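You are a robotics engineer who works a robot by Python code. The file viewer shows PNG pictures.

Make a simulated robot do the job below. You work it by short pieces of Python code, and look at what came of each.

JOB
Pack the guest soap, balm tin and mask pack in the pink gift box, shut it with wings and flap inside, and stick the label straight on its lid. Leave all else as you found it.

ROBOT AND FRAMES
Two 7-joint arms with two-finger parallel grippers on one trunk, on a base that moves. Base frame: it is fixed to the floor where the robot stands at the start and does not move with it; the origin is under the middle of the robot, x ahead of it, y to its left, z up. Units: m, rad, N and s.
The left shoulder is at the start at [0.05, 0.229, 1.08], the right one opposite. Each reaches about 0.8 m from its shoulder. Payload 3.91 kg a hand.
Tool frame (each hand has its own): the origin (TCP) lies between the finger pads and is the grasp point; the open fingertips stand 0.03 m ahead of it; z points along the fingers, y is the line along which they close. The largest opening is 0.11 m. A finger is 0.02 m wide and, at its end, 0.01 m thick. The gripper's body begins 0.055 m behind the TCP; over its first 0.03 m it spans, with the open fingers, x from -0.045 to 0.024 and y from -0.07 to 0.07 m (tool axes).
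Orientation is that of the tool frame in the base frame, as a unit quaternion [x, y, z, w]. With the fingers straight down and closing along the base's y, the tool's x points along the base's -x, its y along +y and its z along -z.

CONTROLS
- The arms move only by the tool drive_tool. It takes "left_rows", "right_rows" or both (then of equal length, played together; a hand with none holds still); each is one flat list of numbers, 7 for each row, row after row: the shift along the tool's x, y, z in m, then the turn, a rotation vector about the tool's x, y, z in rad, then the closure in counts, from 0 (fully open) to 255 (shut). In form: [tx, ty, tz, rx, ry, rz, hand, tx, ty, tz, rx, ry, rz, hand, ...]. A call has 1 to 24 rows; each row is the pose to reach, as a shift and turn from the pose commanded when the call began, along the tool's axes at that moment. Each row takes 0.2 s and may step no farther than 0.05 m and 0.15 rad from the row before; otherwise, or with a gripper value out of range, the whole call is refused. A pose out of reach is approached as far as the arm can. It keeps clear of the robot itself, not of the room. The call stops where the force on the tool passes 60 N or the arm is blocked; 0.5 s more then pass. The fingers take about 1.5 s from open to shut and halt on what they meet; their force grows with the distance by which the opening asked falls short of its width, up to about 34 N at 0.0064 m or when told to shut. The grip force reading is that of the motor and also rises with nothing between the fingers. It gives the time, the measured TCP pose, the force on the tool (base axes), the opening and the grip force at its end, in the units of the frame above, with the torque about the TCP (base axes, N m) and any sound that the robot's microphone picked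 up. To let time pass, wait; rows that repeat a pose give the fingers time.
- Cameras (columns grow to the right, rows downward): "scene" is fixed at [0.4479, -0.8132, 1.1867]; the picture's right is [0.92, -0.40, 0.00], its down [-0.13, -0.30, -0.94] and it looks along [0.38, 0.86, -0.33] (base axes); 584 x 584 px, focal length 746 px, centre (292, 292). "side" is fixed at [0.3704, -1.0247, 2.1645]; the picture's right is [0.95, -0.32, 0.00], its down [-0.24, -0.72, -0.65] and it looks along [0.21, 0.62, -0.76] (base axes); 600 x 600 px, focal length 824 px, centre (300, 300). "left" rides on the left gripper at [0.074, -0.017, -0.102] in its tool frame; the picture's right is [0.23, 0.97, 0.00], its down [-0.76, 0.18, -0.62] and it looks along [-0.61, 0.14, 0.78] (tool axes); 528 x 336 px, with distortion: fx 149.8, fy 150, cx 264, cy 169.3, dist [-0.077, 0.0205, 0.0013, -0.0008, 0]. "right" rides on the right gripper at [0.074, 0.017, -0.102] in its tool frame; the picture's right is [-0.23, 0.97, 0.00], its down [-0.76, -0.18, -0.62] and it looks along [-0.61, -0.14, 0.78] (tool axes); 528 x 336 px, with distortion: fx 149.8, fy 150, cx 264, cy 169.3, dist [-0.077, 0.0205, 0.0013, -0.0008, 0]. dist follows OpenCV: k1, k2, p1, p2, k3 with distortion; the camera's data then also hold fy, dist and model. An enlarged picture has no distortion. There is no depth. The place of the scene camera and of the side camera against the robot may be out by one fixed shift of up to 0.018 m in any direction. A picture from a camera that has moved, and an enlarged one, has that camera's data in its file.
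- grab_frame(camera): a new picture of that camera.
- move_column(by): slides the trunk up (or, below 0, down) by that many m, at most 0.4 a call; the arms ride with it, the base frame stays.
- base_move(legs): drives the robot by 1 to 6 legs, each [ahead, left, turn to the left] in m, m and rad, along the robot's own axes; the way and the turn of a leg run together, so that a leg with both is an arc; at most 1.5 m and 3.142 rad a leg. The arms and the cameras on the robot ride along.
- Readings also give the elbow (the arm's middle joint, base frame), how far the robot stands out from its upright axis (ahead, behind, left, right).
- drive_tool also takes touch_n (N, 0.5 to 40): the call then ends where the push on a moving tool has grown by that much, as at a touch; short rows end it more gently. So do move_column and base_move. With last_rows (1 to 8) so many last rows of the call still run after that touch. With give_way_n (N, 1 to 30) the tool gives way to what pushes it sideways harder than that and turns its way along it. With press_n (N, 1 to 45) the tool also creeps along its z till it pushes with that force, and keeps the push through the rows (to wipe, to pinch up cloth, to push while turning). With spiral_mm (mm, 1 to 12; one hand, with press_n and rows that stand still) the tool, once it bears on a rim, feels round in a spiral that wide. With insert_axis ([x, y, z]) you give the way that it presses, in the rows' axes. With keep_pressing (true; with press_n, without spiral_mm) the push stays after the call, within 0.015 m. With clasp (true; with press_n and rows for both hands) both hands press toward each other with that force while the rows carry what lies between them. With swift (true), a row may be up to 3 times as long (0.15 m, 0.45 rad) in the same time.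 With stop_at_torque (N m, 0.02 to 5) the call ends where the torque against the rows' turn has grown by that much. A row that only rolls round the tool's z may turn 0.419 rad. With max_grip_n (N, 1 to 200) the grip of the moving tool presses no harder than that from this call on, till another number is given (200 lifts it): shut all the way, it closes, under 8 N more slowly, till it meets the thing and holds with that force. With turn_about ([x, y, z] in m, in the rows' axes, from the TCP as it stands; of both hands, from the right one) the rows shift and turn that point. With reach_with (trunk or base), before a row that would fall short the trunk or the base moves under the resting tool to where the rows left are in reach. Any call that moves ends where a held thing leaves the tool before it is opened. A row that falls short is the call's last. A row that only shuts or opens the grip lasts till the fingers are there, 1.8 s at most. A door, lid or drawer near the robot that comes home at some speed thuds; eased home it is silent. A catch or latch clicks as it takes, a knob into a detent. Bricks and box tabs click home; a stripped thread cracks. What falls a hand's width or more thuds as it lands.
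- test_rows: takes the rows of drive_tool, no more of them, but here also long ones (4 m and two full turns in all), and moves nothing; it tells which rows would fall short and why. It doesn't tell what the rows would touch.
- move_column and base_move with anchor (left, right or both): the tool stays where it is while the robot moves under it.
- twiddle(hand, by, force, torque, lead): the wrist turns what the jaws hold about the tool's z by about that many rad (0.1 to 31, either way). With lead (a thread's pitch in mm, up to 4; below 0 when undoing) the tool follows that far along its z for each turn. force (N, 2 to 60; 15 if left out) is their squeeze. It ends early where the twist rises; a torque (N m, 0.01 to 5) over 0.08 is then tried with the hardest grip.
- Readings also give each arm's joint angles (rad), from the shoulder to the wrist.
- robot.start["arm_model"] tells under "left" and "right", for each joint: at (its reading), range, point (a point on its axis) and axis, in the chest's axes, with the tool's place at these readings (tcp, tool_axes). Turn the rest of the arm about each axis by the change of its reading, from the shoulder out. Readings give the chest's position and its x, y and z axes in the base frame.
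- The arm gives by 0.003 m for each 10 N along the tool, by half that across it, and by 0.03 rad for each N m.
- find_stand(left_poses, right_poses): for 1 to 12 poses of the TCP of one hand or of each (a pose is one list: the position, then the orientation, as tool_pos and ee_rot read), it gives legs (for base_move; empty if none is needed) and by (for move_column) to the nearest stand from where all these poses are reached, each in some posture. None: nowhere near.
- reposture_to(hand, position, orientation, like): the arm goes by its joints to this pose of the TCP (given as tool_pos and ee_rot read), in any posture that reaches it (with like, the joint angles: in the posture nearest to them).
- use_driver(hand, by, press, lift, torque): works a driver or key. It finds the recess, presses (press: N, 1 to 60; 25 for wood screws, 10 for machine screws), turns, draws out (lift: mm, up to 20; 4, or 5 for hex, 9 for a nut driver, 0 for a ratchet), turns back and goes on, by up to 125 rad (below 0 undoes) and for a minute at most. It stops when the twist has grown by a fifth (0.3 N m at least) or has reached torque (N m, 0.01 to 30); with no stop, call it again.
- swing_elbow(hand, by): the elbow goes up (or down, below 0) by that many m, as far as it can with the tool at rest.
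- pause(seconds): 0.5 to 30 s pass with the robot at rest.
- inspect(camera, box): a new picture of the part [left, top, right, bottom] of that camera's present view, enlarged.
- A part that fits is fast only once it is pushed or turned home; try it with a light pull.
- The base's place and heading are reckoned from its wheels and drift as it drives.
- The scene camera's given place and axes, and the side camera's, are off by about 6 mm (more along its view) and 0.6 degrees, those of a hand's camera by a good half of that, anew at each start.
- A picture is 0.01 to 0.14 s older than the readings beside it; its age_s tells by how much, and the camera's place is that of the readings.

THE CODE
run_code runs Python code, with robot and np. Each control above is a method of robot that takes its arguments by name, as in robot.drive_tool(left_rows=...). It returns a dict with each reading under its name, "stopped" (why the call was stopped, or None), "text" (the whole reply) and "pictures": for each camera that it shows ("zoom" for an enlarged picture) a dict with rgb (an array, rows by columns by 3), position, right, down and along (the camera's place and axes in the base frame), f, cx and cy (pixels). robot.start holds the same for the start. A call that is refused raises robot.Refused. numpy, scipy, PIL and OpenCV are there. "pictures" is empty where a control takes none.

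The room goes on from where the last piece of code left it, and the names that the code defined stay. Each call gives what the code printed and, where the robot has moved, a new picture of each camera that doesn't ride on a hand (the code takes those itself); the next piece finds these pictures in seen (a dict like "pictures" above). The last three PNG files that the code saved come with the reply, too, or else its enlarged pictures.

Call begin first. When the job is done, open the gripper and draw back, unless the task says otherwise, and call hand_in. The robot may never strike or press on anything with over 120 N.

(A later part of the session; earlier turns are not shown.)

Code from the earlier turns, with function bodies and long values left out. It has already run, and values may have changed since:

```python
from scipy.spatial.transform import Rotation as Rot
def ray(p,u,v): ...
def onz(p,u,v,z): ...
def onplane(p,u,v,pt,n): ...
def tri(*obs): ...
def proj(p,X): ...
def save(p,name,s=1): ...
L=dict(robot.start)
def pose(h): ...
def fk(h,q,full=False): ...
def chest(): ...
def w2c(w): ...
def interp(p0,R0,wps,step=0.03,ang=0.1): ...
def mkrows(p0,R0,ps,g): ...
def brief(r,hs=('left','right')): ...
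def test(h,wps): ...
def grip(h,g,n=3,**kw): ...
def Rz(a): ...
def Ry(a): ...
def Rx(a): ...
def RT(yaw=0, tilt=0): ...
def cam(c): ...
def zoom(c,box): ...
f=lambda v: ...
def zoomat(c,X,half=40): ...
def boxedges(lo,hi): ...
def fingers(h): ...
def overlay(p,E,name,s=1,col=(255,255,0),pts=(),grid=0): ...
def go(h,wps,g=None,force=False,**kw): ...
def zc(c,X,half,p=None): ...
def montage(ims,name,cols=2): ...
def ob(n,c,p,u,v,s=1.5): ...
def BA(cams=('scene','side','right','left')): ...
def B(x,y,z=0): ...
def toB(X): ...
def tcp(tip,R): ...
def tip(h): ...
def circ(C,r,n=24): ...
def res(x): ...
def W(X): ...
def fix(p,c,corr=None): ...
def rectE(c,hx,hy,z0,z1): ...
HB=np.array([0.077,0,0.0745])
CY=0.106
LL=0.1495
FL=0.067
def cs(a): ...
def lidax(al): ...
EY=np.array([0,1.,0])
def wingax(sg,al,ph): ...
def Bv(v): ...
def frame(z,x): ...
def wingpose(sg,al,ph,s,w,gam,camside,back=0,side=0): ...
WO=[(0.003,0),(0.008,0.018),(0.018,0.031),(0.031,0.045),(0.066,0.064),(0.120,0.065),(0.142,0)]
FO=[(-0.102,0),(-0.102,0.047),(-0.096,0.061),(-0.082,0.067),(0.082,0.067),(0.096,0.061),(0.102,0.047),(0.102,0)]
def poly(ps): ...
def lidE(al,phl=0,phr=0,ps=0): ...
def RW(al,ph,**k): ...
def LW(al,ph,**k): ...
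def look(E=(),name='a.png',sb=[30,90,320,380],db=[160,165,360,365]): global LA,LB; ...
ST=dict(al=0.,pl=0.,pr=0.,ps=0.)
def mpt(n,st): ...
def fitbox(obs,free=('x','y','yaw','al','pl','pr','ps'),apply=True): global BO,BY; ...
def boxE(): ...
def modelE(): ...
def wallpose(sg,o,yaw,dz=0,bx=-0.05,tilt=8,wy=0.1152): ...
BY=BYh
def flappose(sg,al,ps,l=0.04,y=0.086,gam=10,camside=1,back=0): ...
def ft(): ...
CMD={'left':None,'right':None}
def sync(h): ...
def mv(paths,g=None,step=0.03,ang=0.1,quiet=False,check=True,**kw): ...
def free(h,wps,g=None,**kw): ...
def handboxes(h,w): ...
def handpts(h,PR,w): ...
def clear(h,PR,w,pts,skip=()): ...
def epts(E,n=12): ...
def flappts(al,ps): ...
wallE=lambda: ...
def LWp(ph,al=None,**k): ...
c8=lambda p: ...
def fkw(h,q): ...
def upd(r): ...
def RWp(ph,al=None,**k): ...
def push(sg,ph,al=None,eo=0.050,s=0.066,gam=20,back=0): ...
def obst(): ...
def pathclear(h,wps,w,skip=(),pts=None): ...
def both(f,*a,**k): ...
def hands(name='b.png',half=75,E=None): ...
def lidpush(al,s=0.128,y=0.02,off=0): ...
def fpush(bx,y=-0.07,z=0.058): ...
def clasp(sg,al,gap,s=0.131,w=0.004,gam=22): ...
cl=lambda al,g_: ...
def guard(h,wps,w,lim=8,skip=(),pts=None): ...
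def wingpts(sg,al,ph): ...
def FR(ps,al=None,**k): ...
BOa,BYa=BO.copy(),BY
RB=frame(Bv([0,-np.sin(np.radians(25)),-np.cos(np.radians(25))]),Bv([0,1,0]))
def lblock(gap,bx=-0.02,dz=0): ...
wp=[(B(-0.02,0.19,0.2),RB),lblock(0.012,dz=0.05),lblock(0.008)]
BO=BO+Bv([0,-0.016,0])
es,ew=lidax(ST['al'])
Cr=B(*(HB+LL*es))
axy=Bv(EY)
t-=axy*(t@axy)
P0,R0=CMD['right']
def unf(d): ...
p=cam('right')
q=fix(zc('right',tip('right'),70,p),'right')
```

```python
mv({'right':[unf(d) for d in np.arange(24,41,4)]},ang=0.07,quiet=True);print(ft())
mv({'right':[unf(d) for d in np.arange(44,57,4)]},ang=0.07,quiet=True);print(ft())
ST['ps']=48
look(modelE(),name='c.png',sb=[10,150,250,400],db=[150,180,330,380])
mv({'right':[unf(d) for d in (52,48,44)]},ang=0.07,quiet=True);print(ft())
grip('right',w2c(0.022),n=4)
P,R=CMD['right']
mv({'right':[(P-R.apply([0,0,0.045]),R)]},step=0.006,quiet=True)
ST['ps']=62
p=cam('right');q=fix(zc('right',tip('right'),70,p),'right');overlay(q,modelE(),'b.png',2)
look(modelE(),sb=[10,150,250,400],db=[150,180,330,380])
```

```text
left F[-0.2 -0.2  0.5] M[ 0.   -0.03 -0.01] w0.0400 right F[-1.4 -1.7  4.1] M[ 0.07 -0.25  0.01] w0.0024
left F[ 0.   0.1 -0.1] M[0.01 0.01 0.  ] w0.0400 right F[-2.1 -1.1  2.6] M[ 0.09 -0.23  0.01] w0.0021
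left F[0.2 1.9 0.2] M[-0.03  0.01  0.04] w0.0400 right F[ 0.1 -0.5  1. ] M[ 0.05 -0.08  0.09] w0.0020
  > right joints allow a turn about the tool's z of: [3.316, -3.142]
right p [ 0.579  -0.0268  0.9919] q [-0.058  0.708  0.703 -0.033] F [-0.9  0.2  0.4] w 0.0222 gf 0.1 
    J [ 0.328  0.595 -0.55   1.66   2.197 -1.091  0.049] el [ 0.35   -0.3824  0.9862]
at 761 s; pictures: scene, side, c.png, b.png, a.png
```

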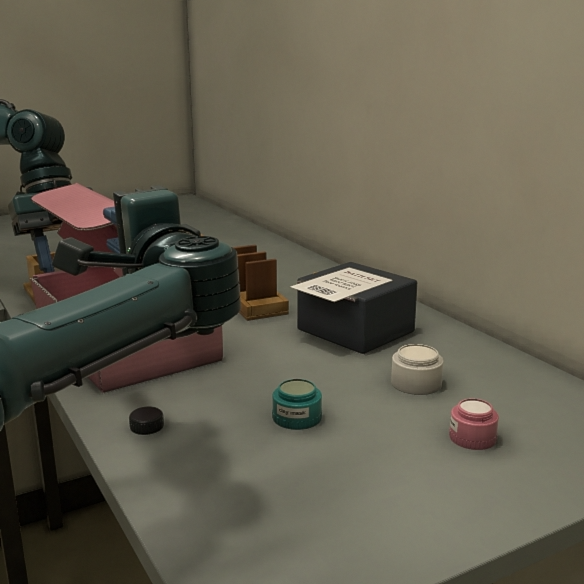

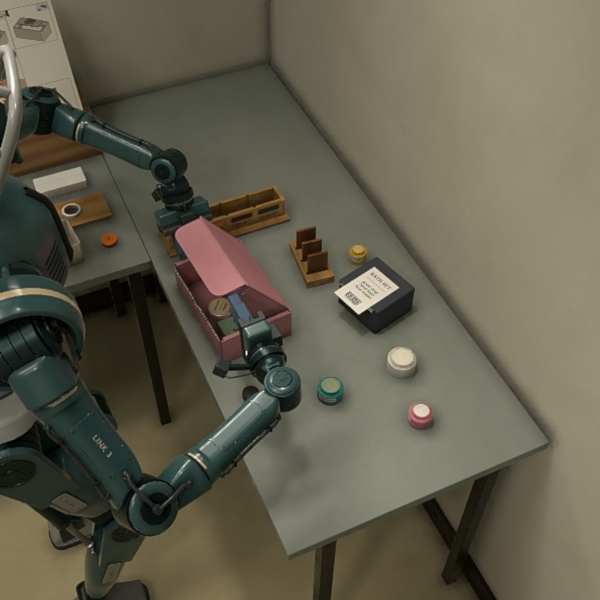

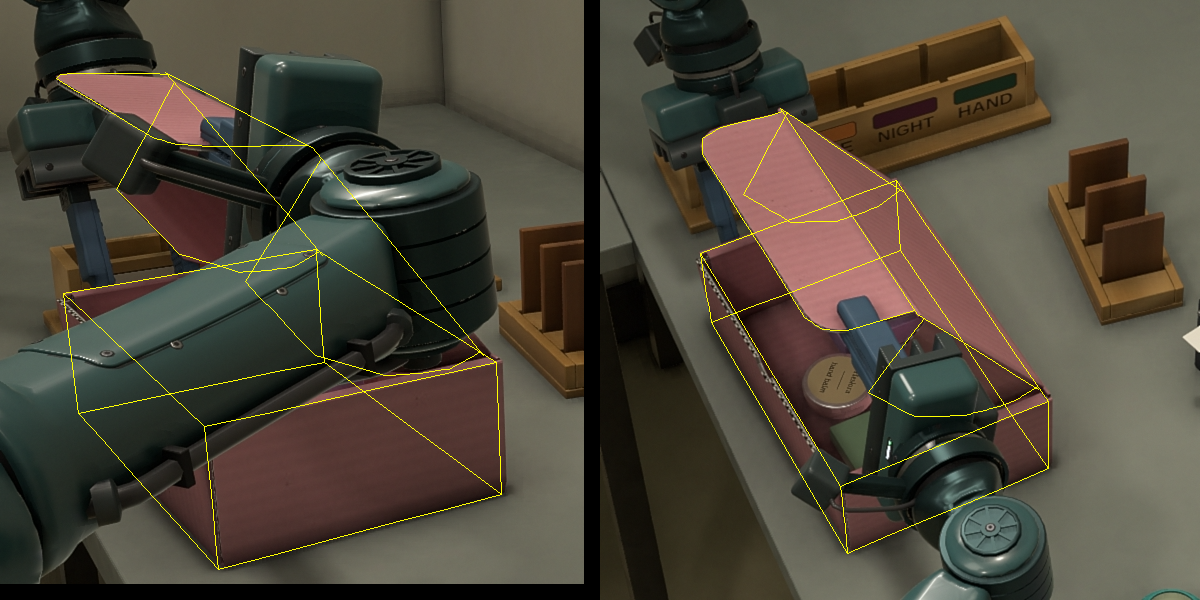

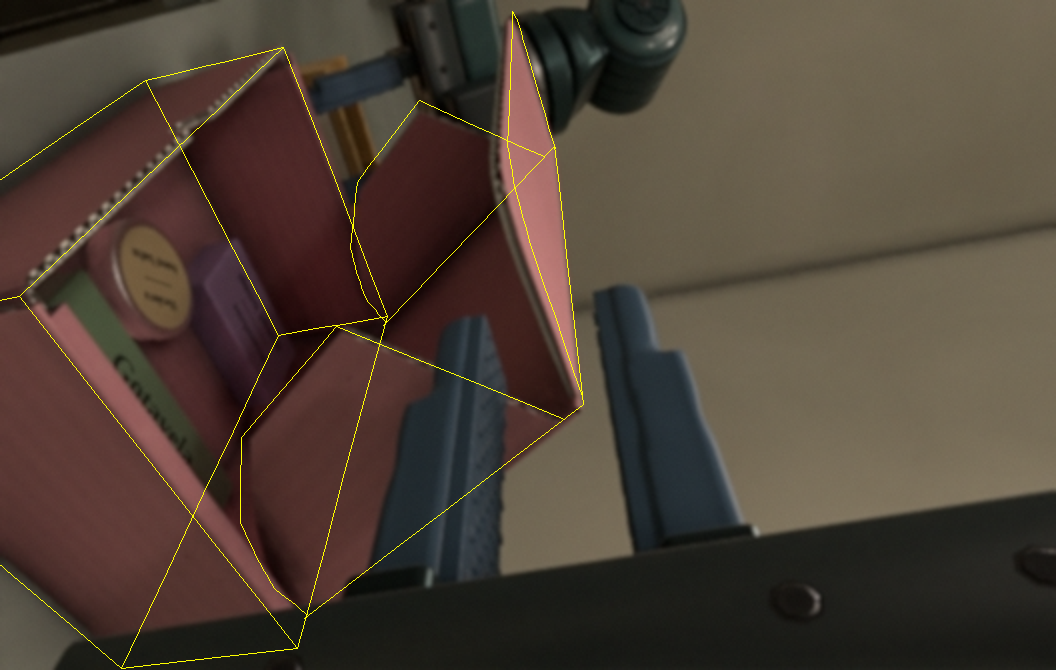

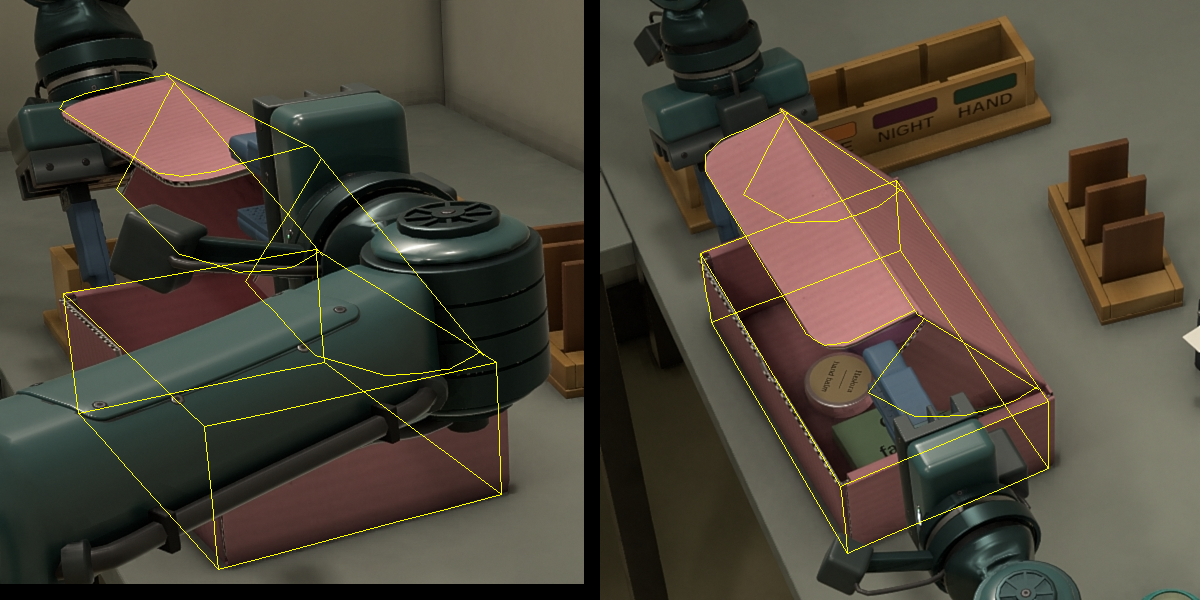

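```python
fitbox([(LA,dict(lidF=(166,75),NBb=(509,490),NFb=(226,562),flapF=(63,116))),
 (LB,dict(NBt=(454,395),NBb=(454,463),FFt=(102,253),NFt=(247,484),lidN=(323,314),lidF=(181,109)))],free=('x','y','yaw','al','ps'))
mv({'left':[lblock(0.012,dz=0.01)]},step=0.005,quiet=True)
TO=BO+Bv([0.012,0,0]);TY=8.0
RS=RT(TY-180,3)
print(RS.as_matrix())
def bstop(dx=0,dz=0): return tcp(TO+Rz(TY).apply([0.078+0.0105+dx,0.0,0.052+dz]),RS),RS
wp=[(B(-0.01,0.19,0.17),RB),(B(0.11,0.17,0.19),RT(BY-130,0)),bstop(0.008,0.09),bstop(0.004,0.0),bstop()]
print(test('left',wp));guard('left',wp,0.09,lim=5)
free('left',wp,g=w2c(0.09),step=0.015,ang=0.1)
RF=RT(BY,55)
wp=[(B(-0.13,-0.19,0.16),Rot.from_rotvec(Bv([1,0,0])*np.radians(45))*RT(BY,20)),(B(-0.15,-0.10,0.11),RF),fpush(-0.095,y=-0.025,z=0.056)]
print(test('right',wp));guard('right',wp,0.004,lim=5)
free('right',wp,g=w2c(0.004),step=0.02)
look(modelE(),sb=[10,150,250,400],db=[150,180,330,380])
```

```text
{'x': 607.4, 'y': 95.8, 'yaw': 11.4, 'al': 35.9, 'pl': 95.0, 'pr': 94.0, 'ps': 64.3} rms 1.28 max 4.2
[[ 0.9889  0.1392 -0.0518]
 [ 0.139  -0.9903 -0.0073]
 [-0.0523 -0.     -0.9986]]
every row is in reach
left clearance (('root', 8), 36, 37)
  > left joints allow a turn about the tool's z of: [0.524, -5.411]
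left p [0.7088 0.1126 0.8819] q [ 0.997  0.072 -0.024  0.001] F [0.8 0.2 0.5] w 0.0899 gf 0.3 
    J [ 1.234  0.108 -1.487  0.853  1.319 -1.421 -2.353] el [0.4714 0.2763 1.1323]
left dev mm [0.8 1.7 0.9] deg 0.37
every row is in reach
right clearance (('tip', 21), 29, 30)
  > right joints allow a turn about the tool's z of: [0.0, -5.76]
right p [0.488  0.0473 0.8724] q [-0.088  0.882  0.048  0.461] F [0.2 0.7 0.1] w 0.0047 gf 0.1 
    J [ 0.169  0.262 -1.283  2.004 -0.656 -1.436  1.204] el [ 0.294  -0.2824  0.9354]
right dev mm [-1.6  1.1  0.2] deg 0.3
at 777 s; pictures: scene, side, a.png
```

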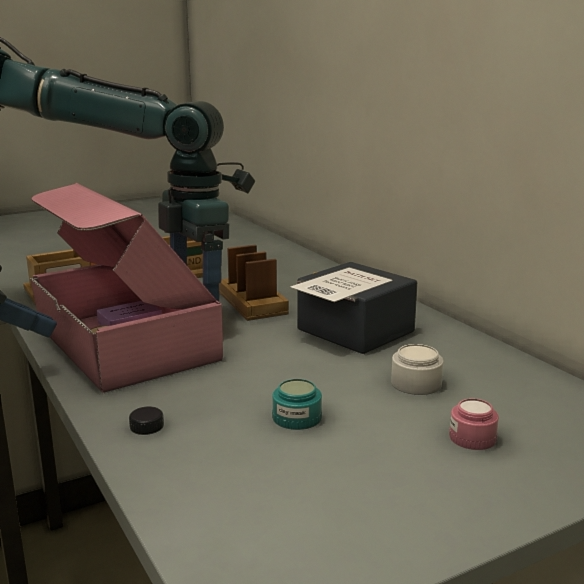

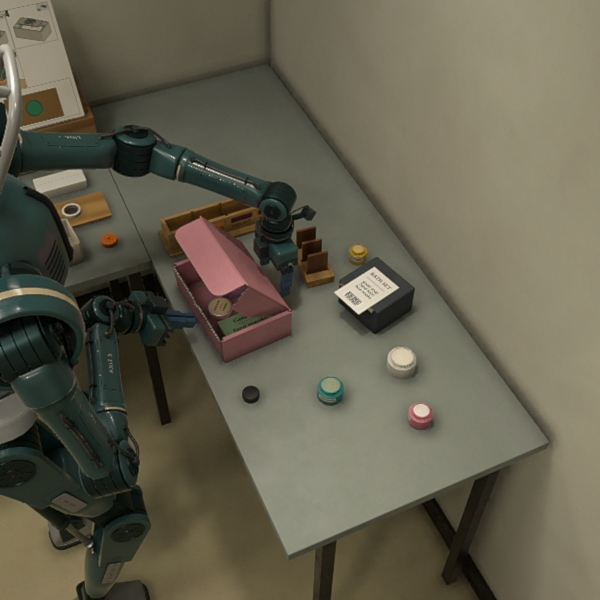

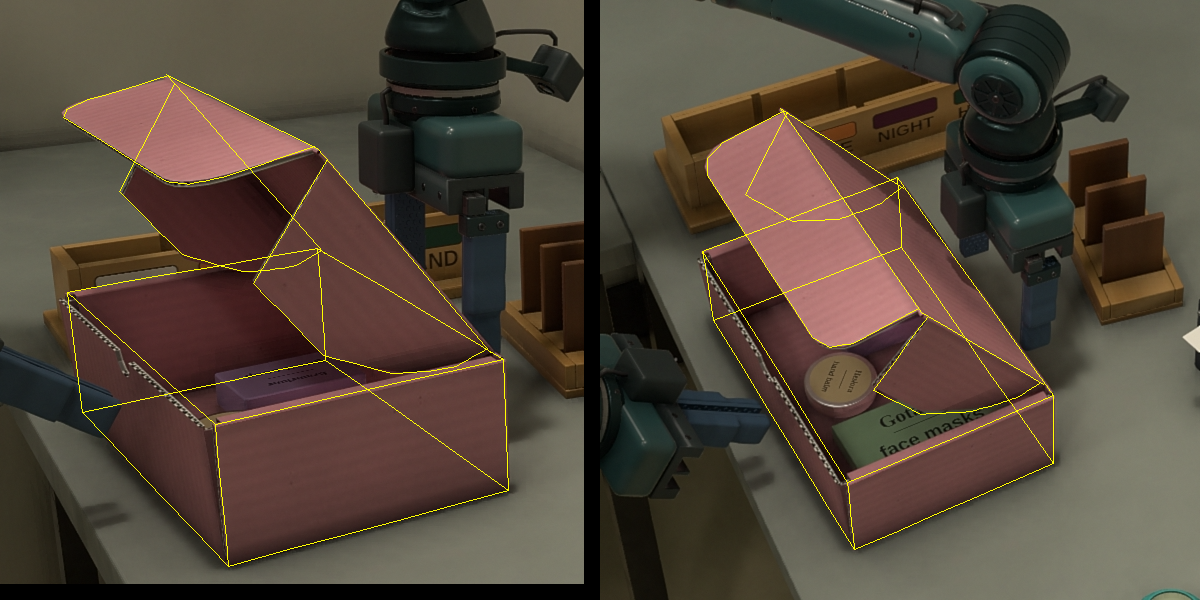

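```python
import inspect as _i
look(modelE()+fingers('left')+fingers('right'))
hands()
print(ft())
for h in('left','right'): print(h,pose(h)[0],toB(tip(h)),L[h+'_elbow'] if h+'_elbow' in L else None, np.round(L[h+'_joints'],2) if h+'_joints' in L else None)
print(L.keys())
print(FO,WO,CY)
```

```text
left F[-0.3 -0.3  0.9] M[-0.01  0.02 -0.06] w0.0899 right F[ 0.   0.  -0.6] M[-0.01  0.    0.  ] w0.0047
left [0.7085 0.1125 0.8815] [ 0.1009 -0.0036  0.0525] [0.4714, 0.2763, 1.1323] None
right [0.4894 0.0465 0.8701] [-0.1009 -0.0248  0.0539] [0.294, -0.2824, 0.9354] None
dict_keys(['stopped', 'text', 'clock', 'left_tool_pos', 'left_ee_rot', 'left_ft_force', 'left_moment', 'left_grip_width', 'left_finger_force', 'left_joint angles', 'left_elbow', 'right_tool_pos', 'right_ee_rot', 'right_ft_force', 'right_moment', 'right_grip_width', 'right_finger_force', 'right_joint angles', 'right_elbow', 'trunk travel left (down, up)', 'robot x, y, heading', 'stands out', 'chest position', 'chest axes', 'pictures', 'arm_model', "right joints allow a turn about the tool's z of", 'right hand out of reach, approached as far as the arm can', 'left_mean force', 'right_mean force', "left joints allow a turn about the tool's z of", 'stopped in row 7 (right hand)', 'stopped in row 12 (left hand)', 'stopped in row 14 (right hand)', 'the left forearm leant on something, up to 11 N', 'the left forearm leant on something, up to 8 N'])
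[(-0.102, 0), (-0.102, 0.047), (-0.096, 0.061), (-0.082, 0.067), (0.082, 0.067), (0.096, 0.061), (0.102, 0.047), (0.102, 0)] [(0.003, 0), (0.008, 0.018), (0.018, 0.031), (0.031, 0.045), (0.066, 0.064), (0.12, 0.065), (0.142, 0)] 0.106
at 778 s; pictures: scene, side, a.png, b.png
```

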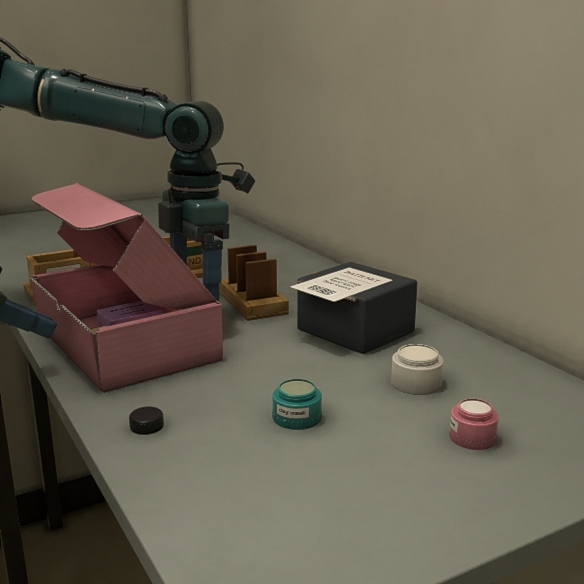

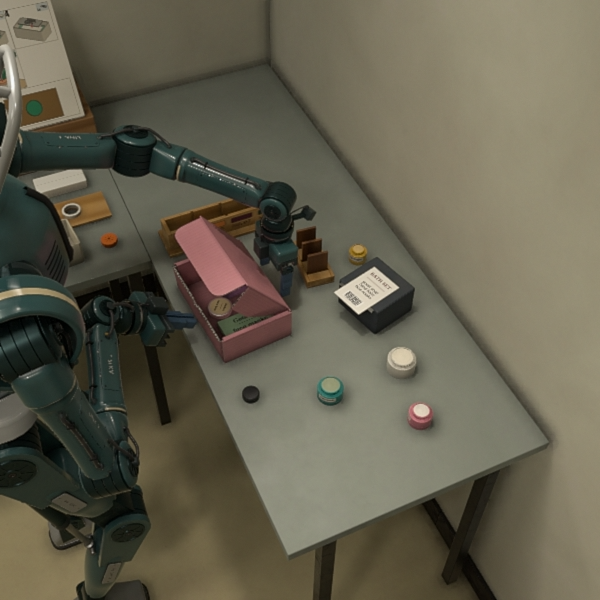

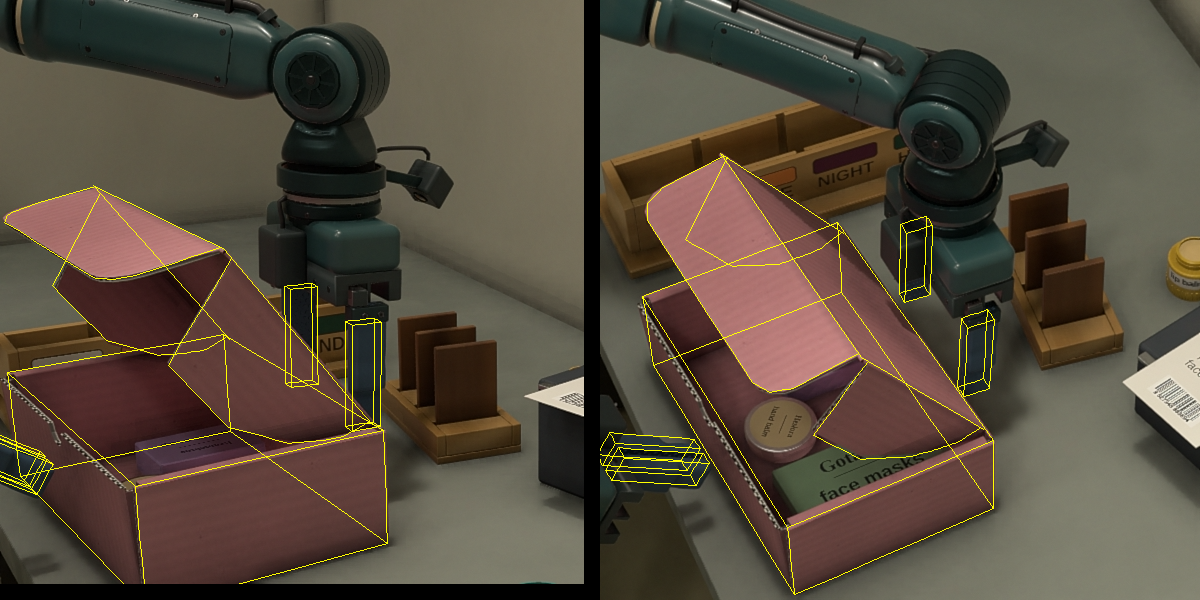

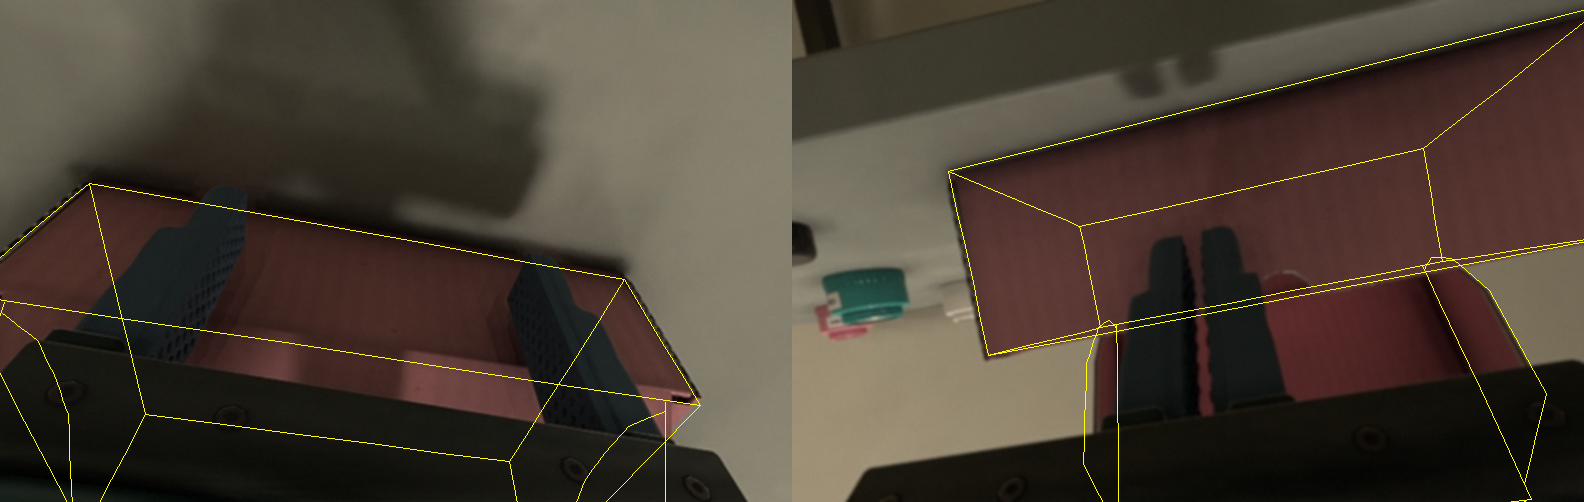

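```python
sync('right');sync('left')
r=mv({'right':[fpush(-0.083,y=-0.025,z=0.056)]},step=0.006,touch_n=4)
print(ft())
r=mv({'right':[fpush(-0.068,y=-0.025,z=0.056)]},step=0.003,touch_n=3)
print(ft(),toB(tip('right')))
look(modelE()+fingers('left')+fingers('right'))
hands()
```

```text
> right joints allow a turn about the tool's z of: [0.175, -5.76]
right p [0.5023 0.0476 0.8738] q [-0.089  0.883  0.048  0.458] F [-0.9 -0.2 -1.6] w 0.0047 gf 0.0 
    J [ 0.19   0.255 -1.258  1.986 -0.625 -1.422  1.189] el [ 0.3017 -0.277   0.9326]
right dev mm [ 0.5 -1.5  1.6] deg 0.31
left F[ 1.3 -0.2  0.4] M[ 0.01 -0.01  0.  ] w0.0899 right F[ 0.3  0.  -1. ] M[ 0.02 -0.02  0.01] w0.0047
STOPPED: stopped in row 5 (right hand): the force on the tool changed by as much as was asked; the commanded pose now lies on the row's line, as far along as the tool got
  > right joints allow a turn about the tool's z of: [0.349, -5.585]
  > stopped in row 5 (right hand): the force on the tool changed by as much as was asked; the commanded pose now lies on the row's line, as far along as the tool got
right p [0.5117 0.051  0.8744] q [-0.089  0.882  0.049  0.459] F [-1.2 -0.1  0.8] w 0.0047 gf 0.0 
    J [ 0.216  0.25  -1.251  1.969 -0.6   -1.417  1.189] el [ 0.3087 -0.2729  0.9387]
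left F[ 0.8 -0.9  1.3] M[-0.   -0.02  0.05] w0.0899 right F[ 0.2  0.5 -0.1] M[0.01 0.03 0.  ] w0.0047 [-0.0782 -0.0248  0.0582]
at 783 s; pictures: scene, side, a.png, b.png
```

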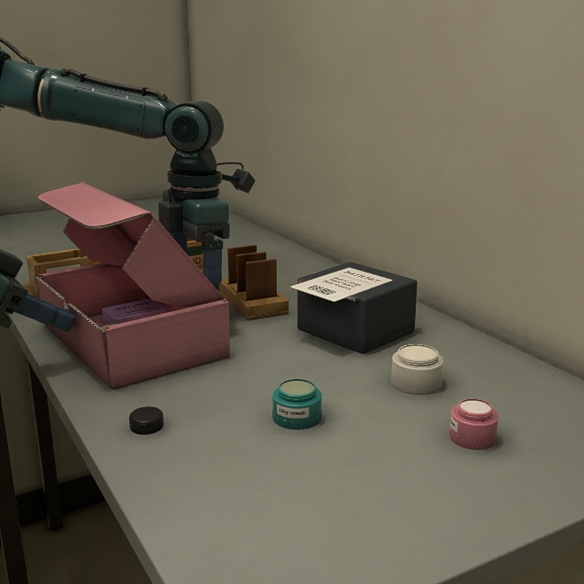

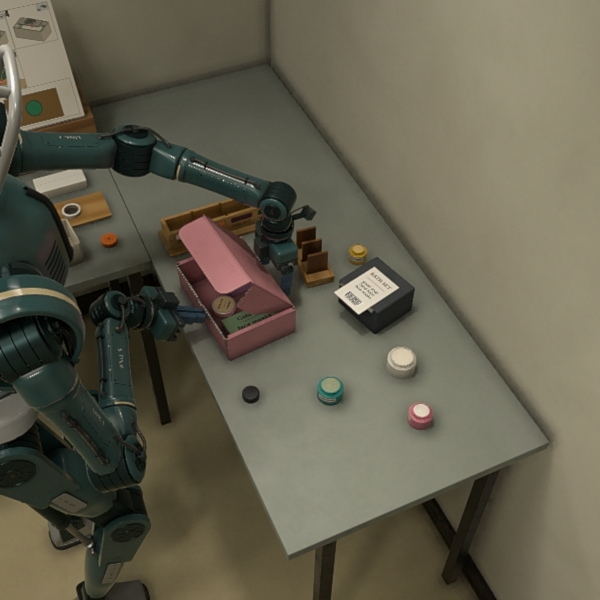

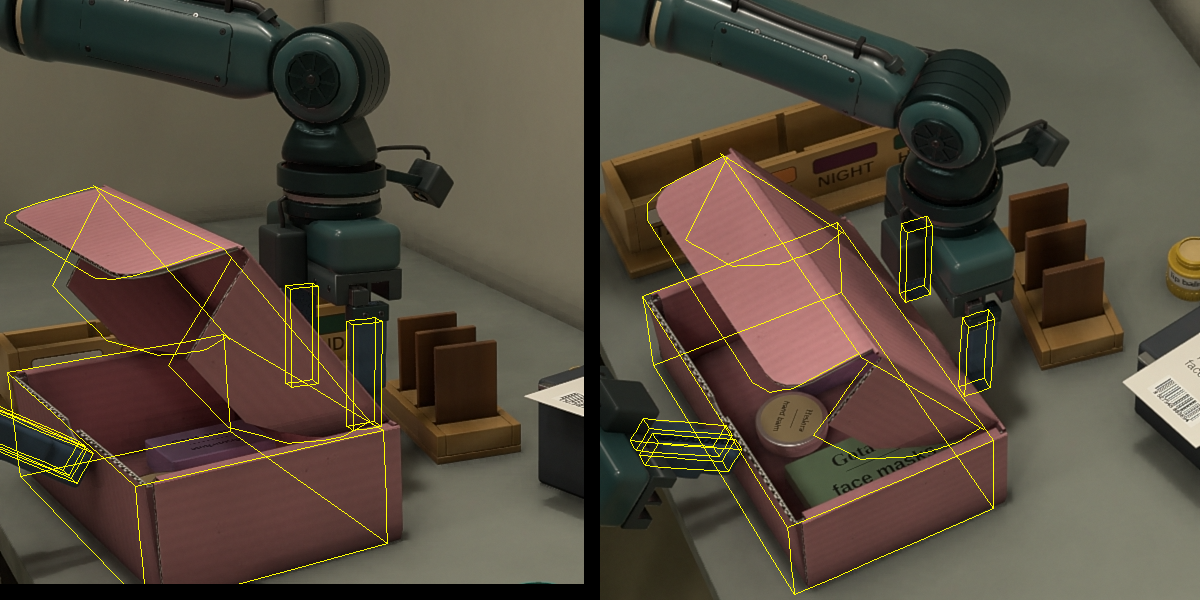

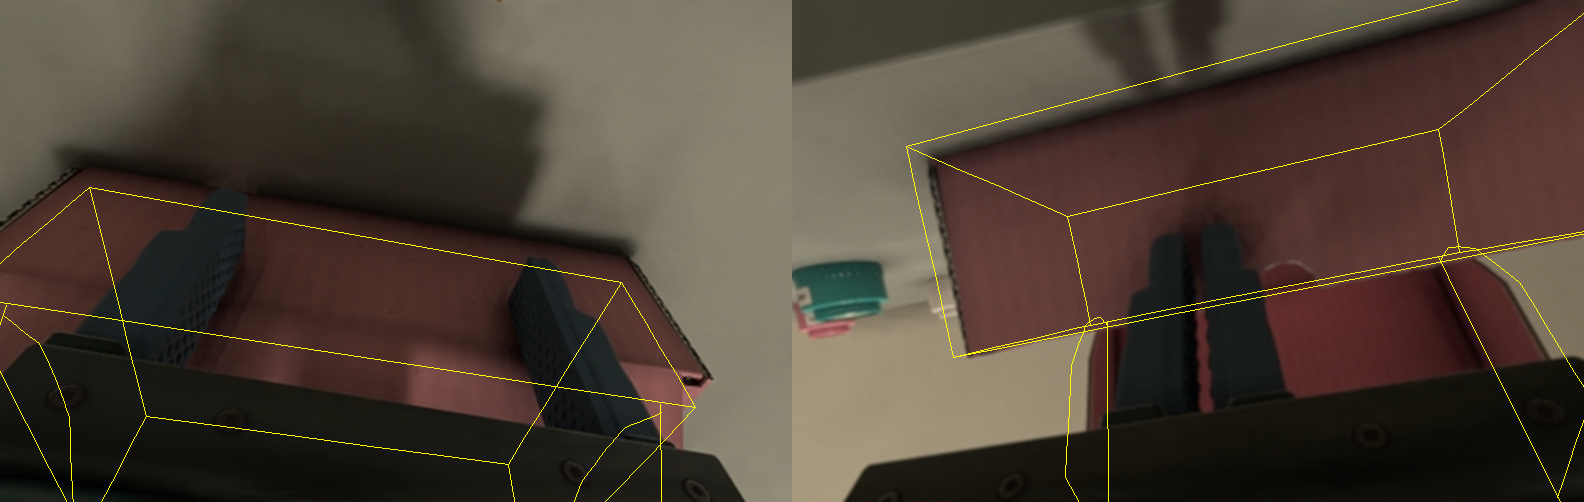

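```python
fitbox([(LA,dict(NBt=(398,424),NBb=(402,538),lidN=(241,248),lidF=(106,185))),(LB,dict(NFb=(207,587),NBt=(405,430),NBb=(407,501),lidN=(277,351),lidF=(131,150)))],free=('x','y','yaw','al'))
montage([overlay(LA,modelE(),None),overlay(LB,modelE(),None)],'a.png')
print(toB(tip('left')),toB(tip('right')))
a=fix(zoom('scene',[30,250,150,370]),'scene');b=fix(zoom('side',[165,250,285,370]),'side')
montage([overlay(a,[],None),overlay(b,[],None)],'b.png')
```

```text
{'x': 617.4, 'y': 99.5, 'yaw': 12.0, 'al': 36.3, 'pl': 95.0, 'pr': 94.0, 'ps': 64.3} rms 1.09 max 2.3
[ 0.0907 -0.0061  0.0527] [-0.0889 -0.0256  0.0582]
at 783 s; pictures: a.png, b.png
```

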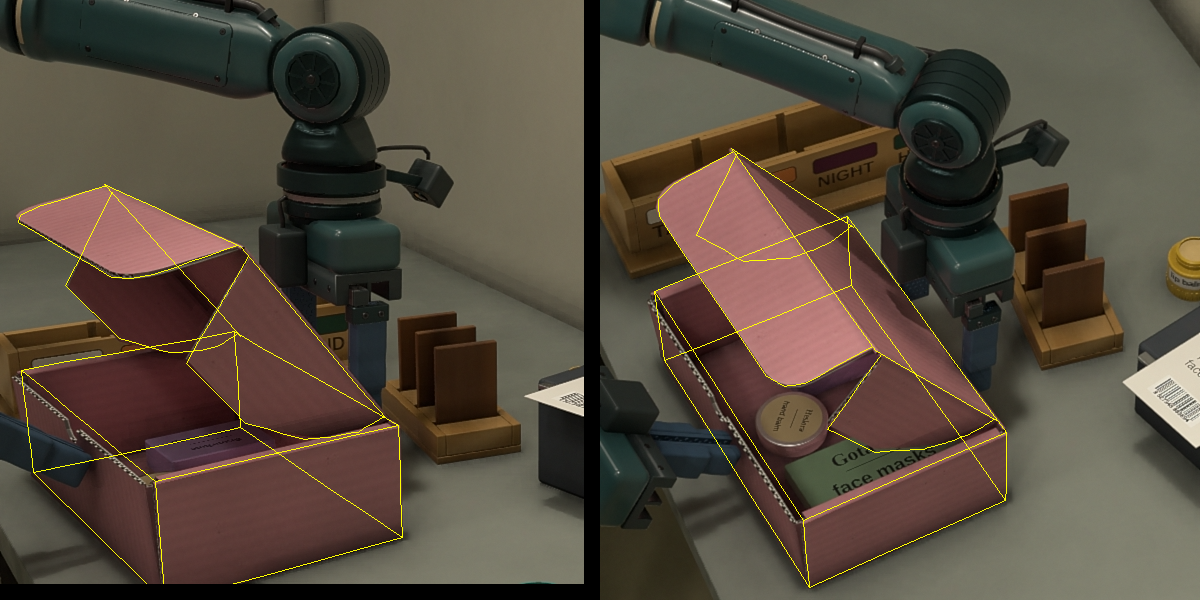

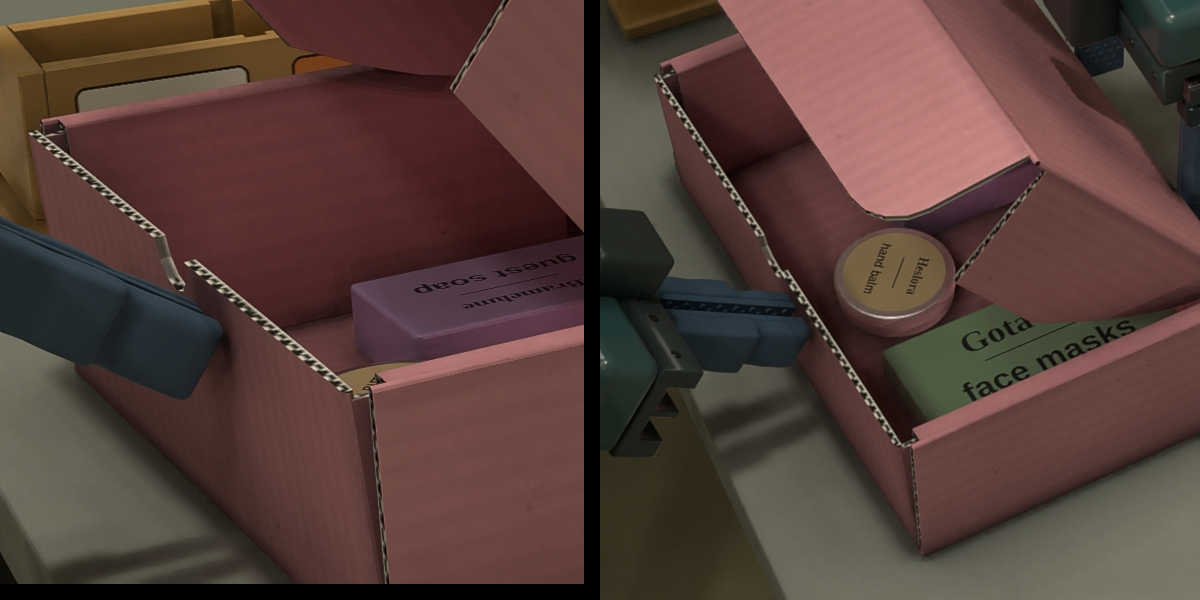

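```python
r=mv({'right':[fpush(-0.092,y=-0.025,z=0.050),fpush(-0.090,y=0.035,z=0.050)]},step=0.012)
r=mv({'right':[fpush(-0.0745,y=0.035,z=0.050)]},step=0.003,touch_n=3.5)
print(ft(),toB(tip('right')))
look(modelE()+fingers('left')+fingers('right'))
```

```text
> right joints allow a turn about the tool's z of: [0.0, -5.585]
right p [0.4914 0.1082 0.8652] q [-0.088  0.882  0.042  0.461] F [ 0.5 -0.3 -0.4] w 0.0047 gf 0.0 
    J [ 0.236  0.065 -1.332  1.787 -0.667 -1.468  1.236] el [ 0.3102 -0.2179  0.9313]
right dev mm [-1.3 -0.6 -1. ] deg 0.49
STOPPED: stopped in row 6 (right hand): the force on the tool changed by as much as was asked; the commanded pose now lies on the row's line, as far along as the tool got
  > right joints allow a turn about the tool's z of: [0.0, -5.585]
  > stopped in row 6 (right hand): the force on the tool changed by as much as was asked; the commanded pose now lies on the row's line, as far along as the tool got
right p [0.5007 0.1096 0.8645] q [-0.088  0.882  0.042  0.46 ] F [-0.2 -0.8 -0.2] w 0.0047 gf 0.1 
    J [ 0.246  0.059 -1.316  1.772 -0.654 -1.452  1.229] el [ 0.3127 -0.2122  0.9319]
left F[ 0.8 -0.7  0.7] M[-0.03 -0.03  0.05] w0.0899 right F[ 0.5 -0.4  0.6] M[-0.01 -0.01 -0.01] w0.0047 [-0.0876  0.0337  0.0482]
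at 787 s; pictures: scene, side, a.png
```

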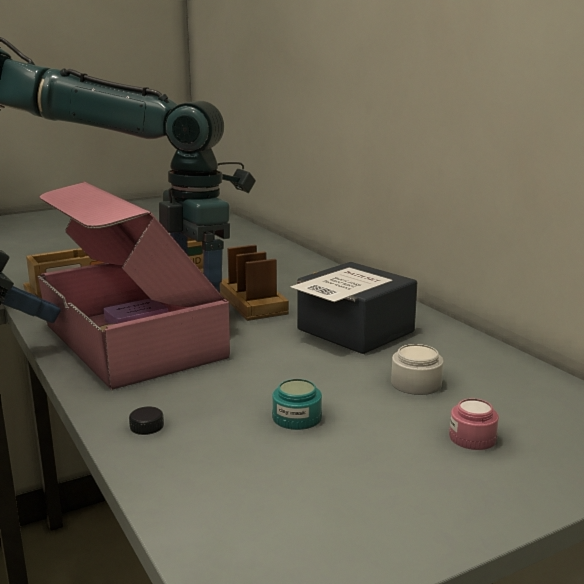

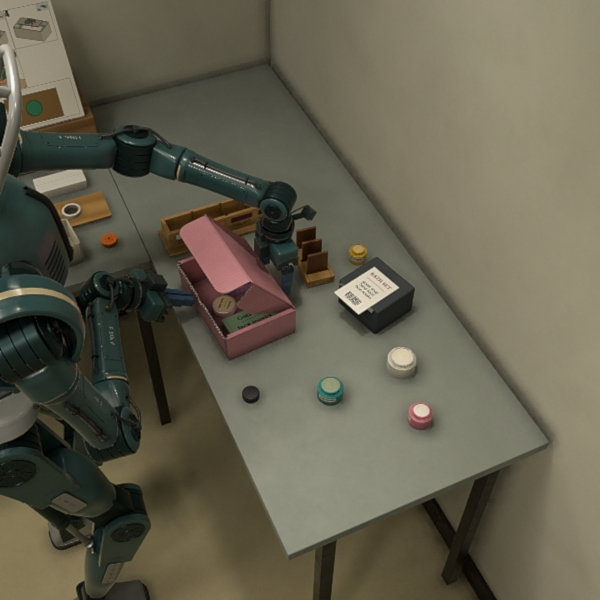

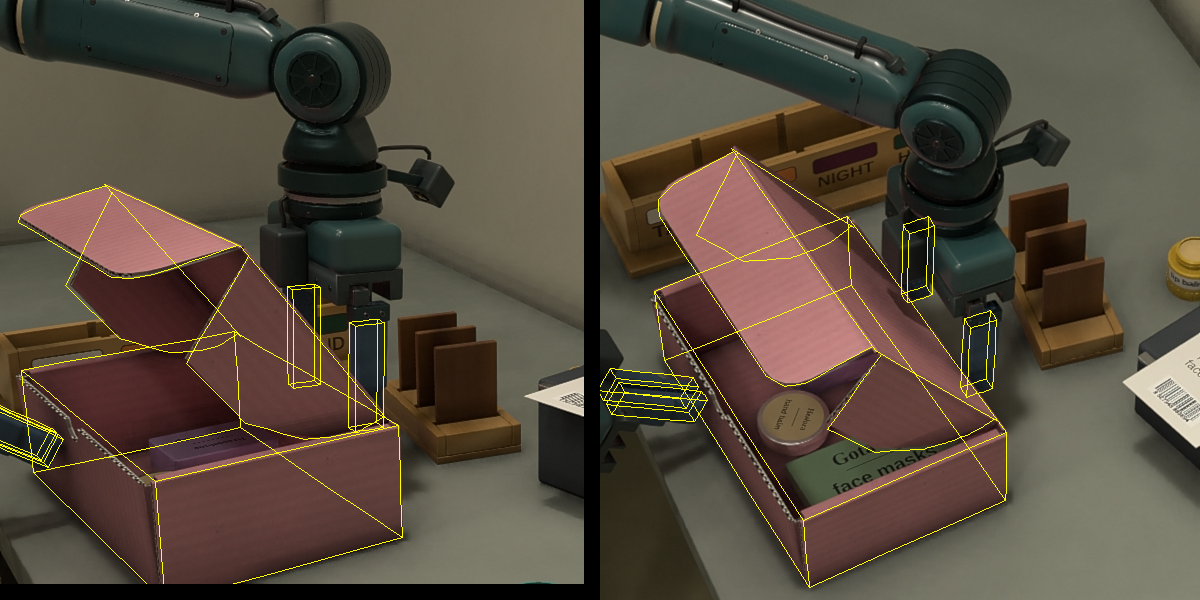

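```python
for bx in(-0.079,-0.076,-0.0735):
    r=mv({'right':[fpush(bx,y=0.035,z=0.050)]},step=0.002,quiet=True)
    print(bx,ft(),toB(tip('right')))
    if abs(L['right_mean force'][0])>4 if 'right_mean force' in L else False: break
look(modelE()+fingers('left')+fingers('right'))
```

```text
-0.079 left F[ 2.3 -0.9  0.1] M[0.01 0.01 0.11] w0.0900 right F[-2.4  1.7 -1.2] M[0.01 0.05 0.  ] w0.0043 [-0.0855  0.0364  0.0498]
-0.076 left F[ 4.7 -2.  -0.6] M[-0.03 -0.13  0.22] w0.0901 right F[-4.6  2.1 -0.1] M[0.03 0.05 0.07] w0.0043 [-0.0821  0.0368  0.0506]
at 790 s; pictures: scene, side, a.png
```

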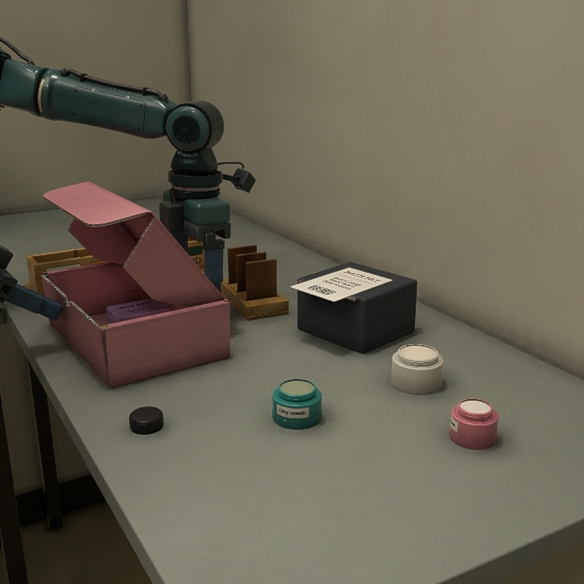

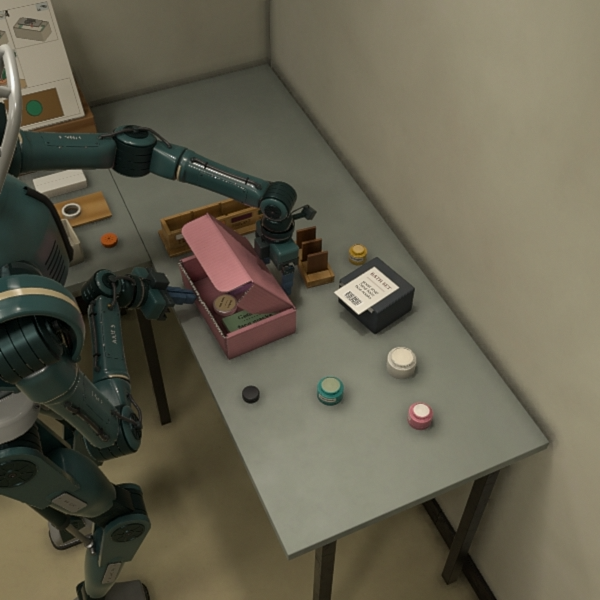

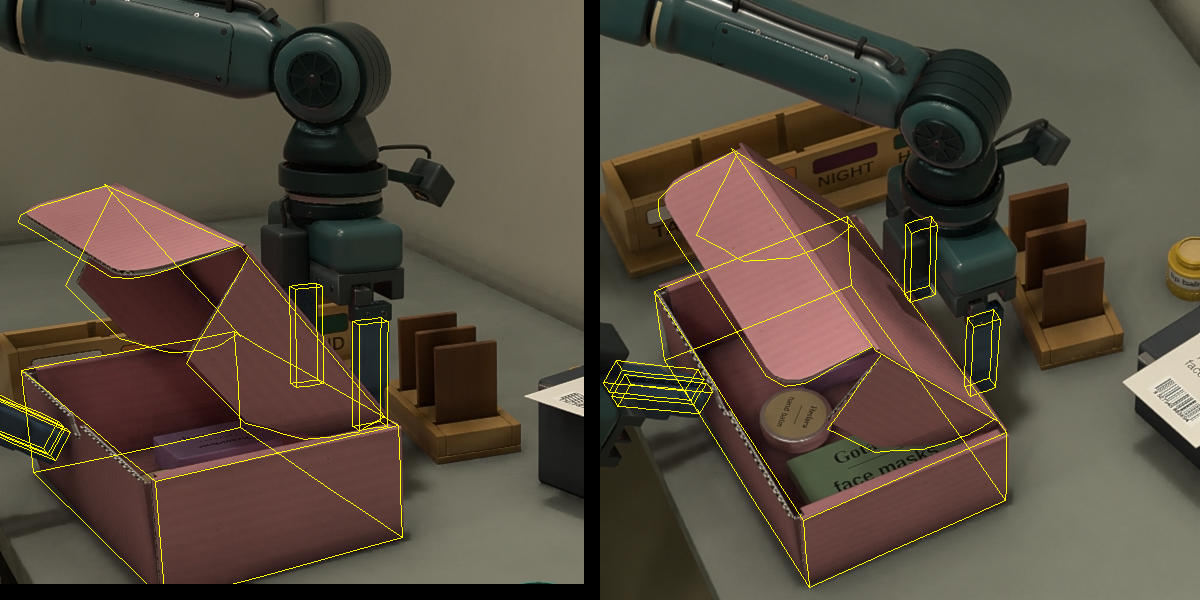

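```python
r=mv({'right':[fpush(-0.11,y=0.03,z=0.055)]},step=0.008)
print(ft())
look([])
```

```text
> right joints allow a turn about the tool's z of: [0.0, -5.585]
right p [0.4742 0.1006 0.8723] q [-0.086  0.883  0.047  0.459] F [-0.5  0.   0.3] w 0.0046 gf 0.1 
    J [ 0.258  0.101 -1.401  1.855 -0.654 -1.534  1.279] el [ 0.314  -0.2251  0.9322]
right dev mm [0.3 0.5 1.1] deg 0.29
left F[0.5 0.2 0.2] M[0.   0.01 0.03] w0.0900 right F[-0.2 -0.1  0. ] M[-0.01  0.04  0.02] w0.0046
at 793 s; pictures: scene, side, a.png
```

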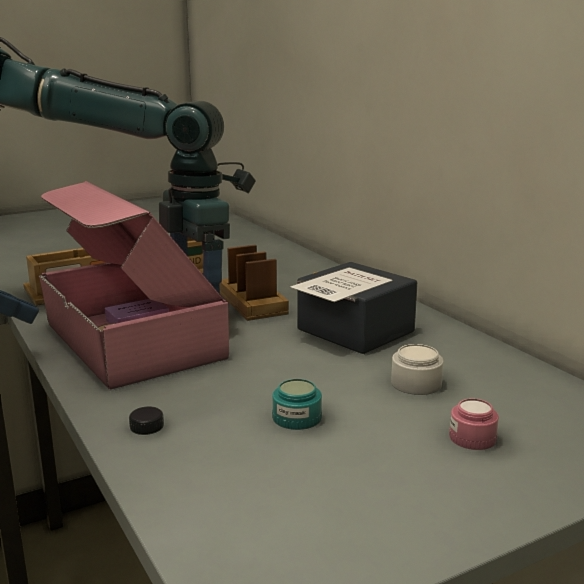

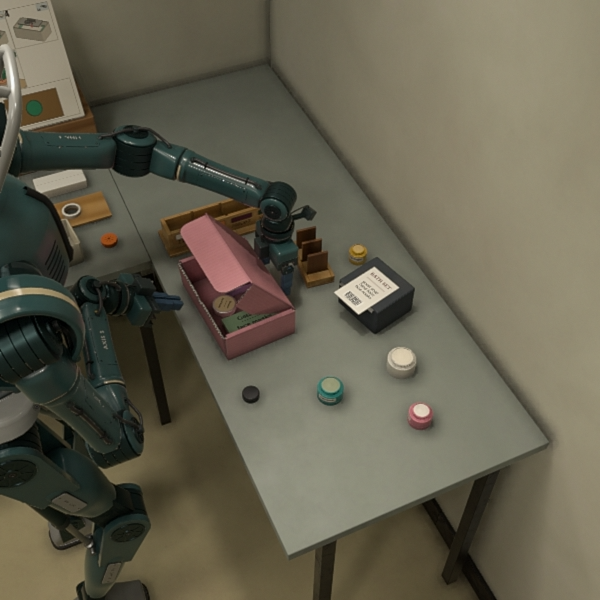

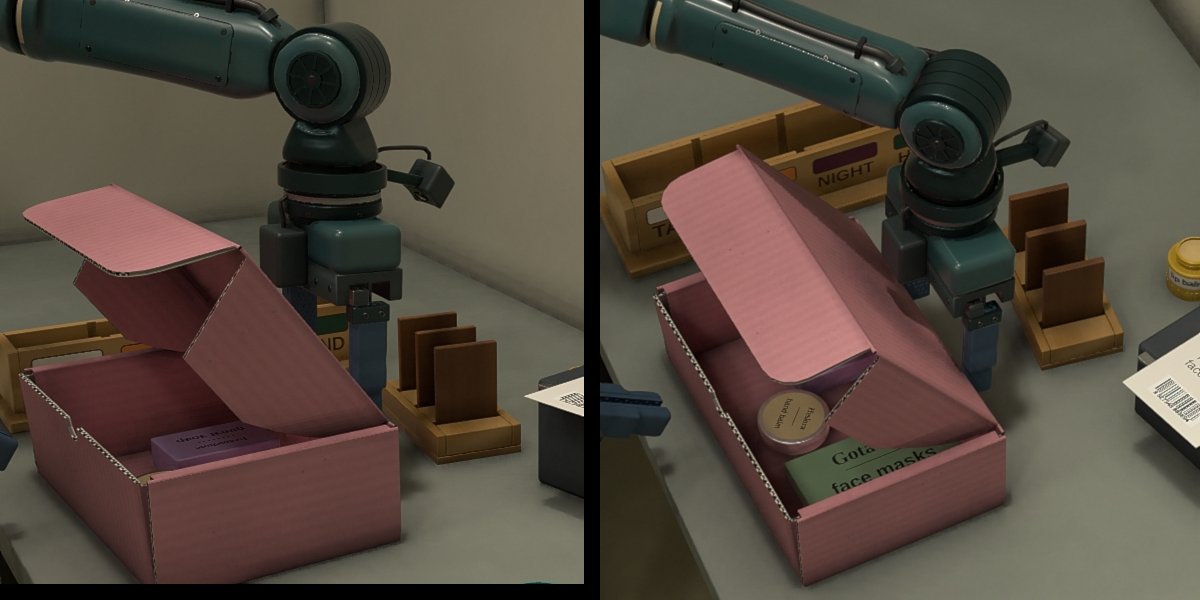

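```python
fitbox([(LA,dict(NBt=(397,425),NBb=(400,539),lidN=(238,247),lidF=(111,185))),(LB,dict(NFb=(204,585),NBt=(403,431),NBb=(405,502),lidN=(273,350),lidF=(138,146)))],free=('x','y','yaw','al'))
montage([overlay(LA,modelE(),None),overlay(LB,modelE(),None)],'a.png')
print(toB(tip('left')),toB(tip('right')))
P,R=pose('left')
for s in(1,-1): print(toB(P+R.apply([0,s*0.05,0.03])))
for al in (36,45,50,55,60,64,68,71,75,80,90):
    es,ew=lidax(al);o=[]
    for ps in(64,90,100,105,110):
        c,s=cs(ps);ef=es*c+ew*s;T=HB+LL*es+FL*ef;o.append('(%.1f,%.1f)'%(T[0]*1000,T[2]*1000))
    print(al,np.round((HB+LL*es)[[0,2]]*1000,1),o)
```

```text
{'x': 618.8, 'y': 101.3, 'yaw': 10.4, 'al': 36.4, 'pl': 95.0, 'pr': 94.0, 'ps': 64.3} rms 1.08 max 2.7
[ 0.0911 -0.0051  0.0527] [-0.1178  0.0262  0.0559]
[ 0.0892 -0.0551  0.0527]
[0.093  0.0449 0.0528]
36 [-10.9 195.4] ['(-76.9,183.8)', '(-65.1,156.1)', '(-57.4,147.3)', '(-53.0,143.4)', '(-48.3,139.9)']
45 [-28.7 180.2] ['(-92.1,158.4)', '(-76.1,132.8)', '(-67.1,125.3)', '(-62.2,122.2)', '(-57.0,119.5)']
50 [-37.5 170.6] ['(-98.7,143.3)', '(-80.6,119.3)', '(-71.0,112.6)', '(-65.8,109.9)', '(-60.4,107.6)']
55 [-45.5 160.2] ['(-104.1,127.8)', '(-83.9,105.4)', '(-73.8,99.5)', '(-68.4,97.3)', '(-62.8,95.5)']
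60 [-52.5 149.2] ['(-108.0,111.8)', '(-86.0,91.2)', '(-75.4,86.3)', '(-69.8,84.5)', '(-64.1,83.3)']
64 [-57.4 140. ] ['(-110.2,98.8)', '(-86.7,79.8)', '(-75.8,75.6)', '(-70.2,74.3)', '(-64.4,73.4)']
68 [-61.6 130.5] ['(-111.4,85.7)', '(-86.7,68.4)', '(-75.5,65.0)', '(-69.8,64.0)', '(-64.0,63.5)']
71 [-64.4 123.2] ['(-111.7,75.8)', '(-86.2,59.8)', '(-74.8,57.0)', '(-69.0,56.3)', '(-63.2,56.2)']
75 [-67.4 113.2] ['(-111.4,62.6)', '(-84.7,48.5)', '(-73.2,46.4)', '(-67.4,46.2)', '(-61.6,46.4)']
80 [-70.2 100.5] ['(-109.6,46.3)', '(-81.9,34.5)', '(-70.2,33.5)', '(-64.4,33.7)', '(-58.6,34.5)']
90 [-72.5  74.5] ['(-101.9,14.3)', '(-72.5,7.5)', '(-60.9,8.5)', '(-55.2,9.8)', '(-49.6,11.5)']
at 793 s; pictures: a.png
```

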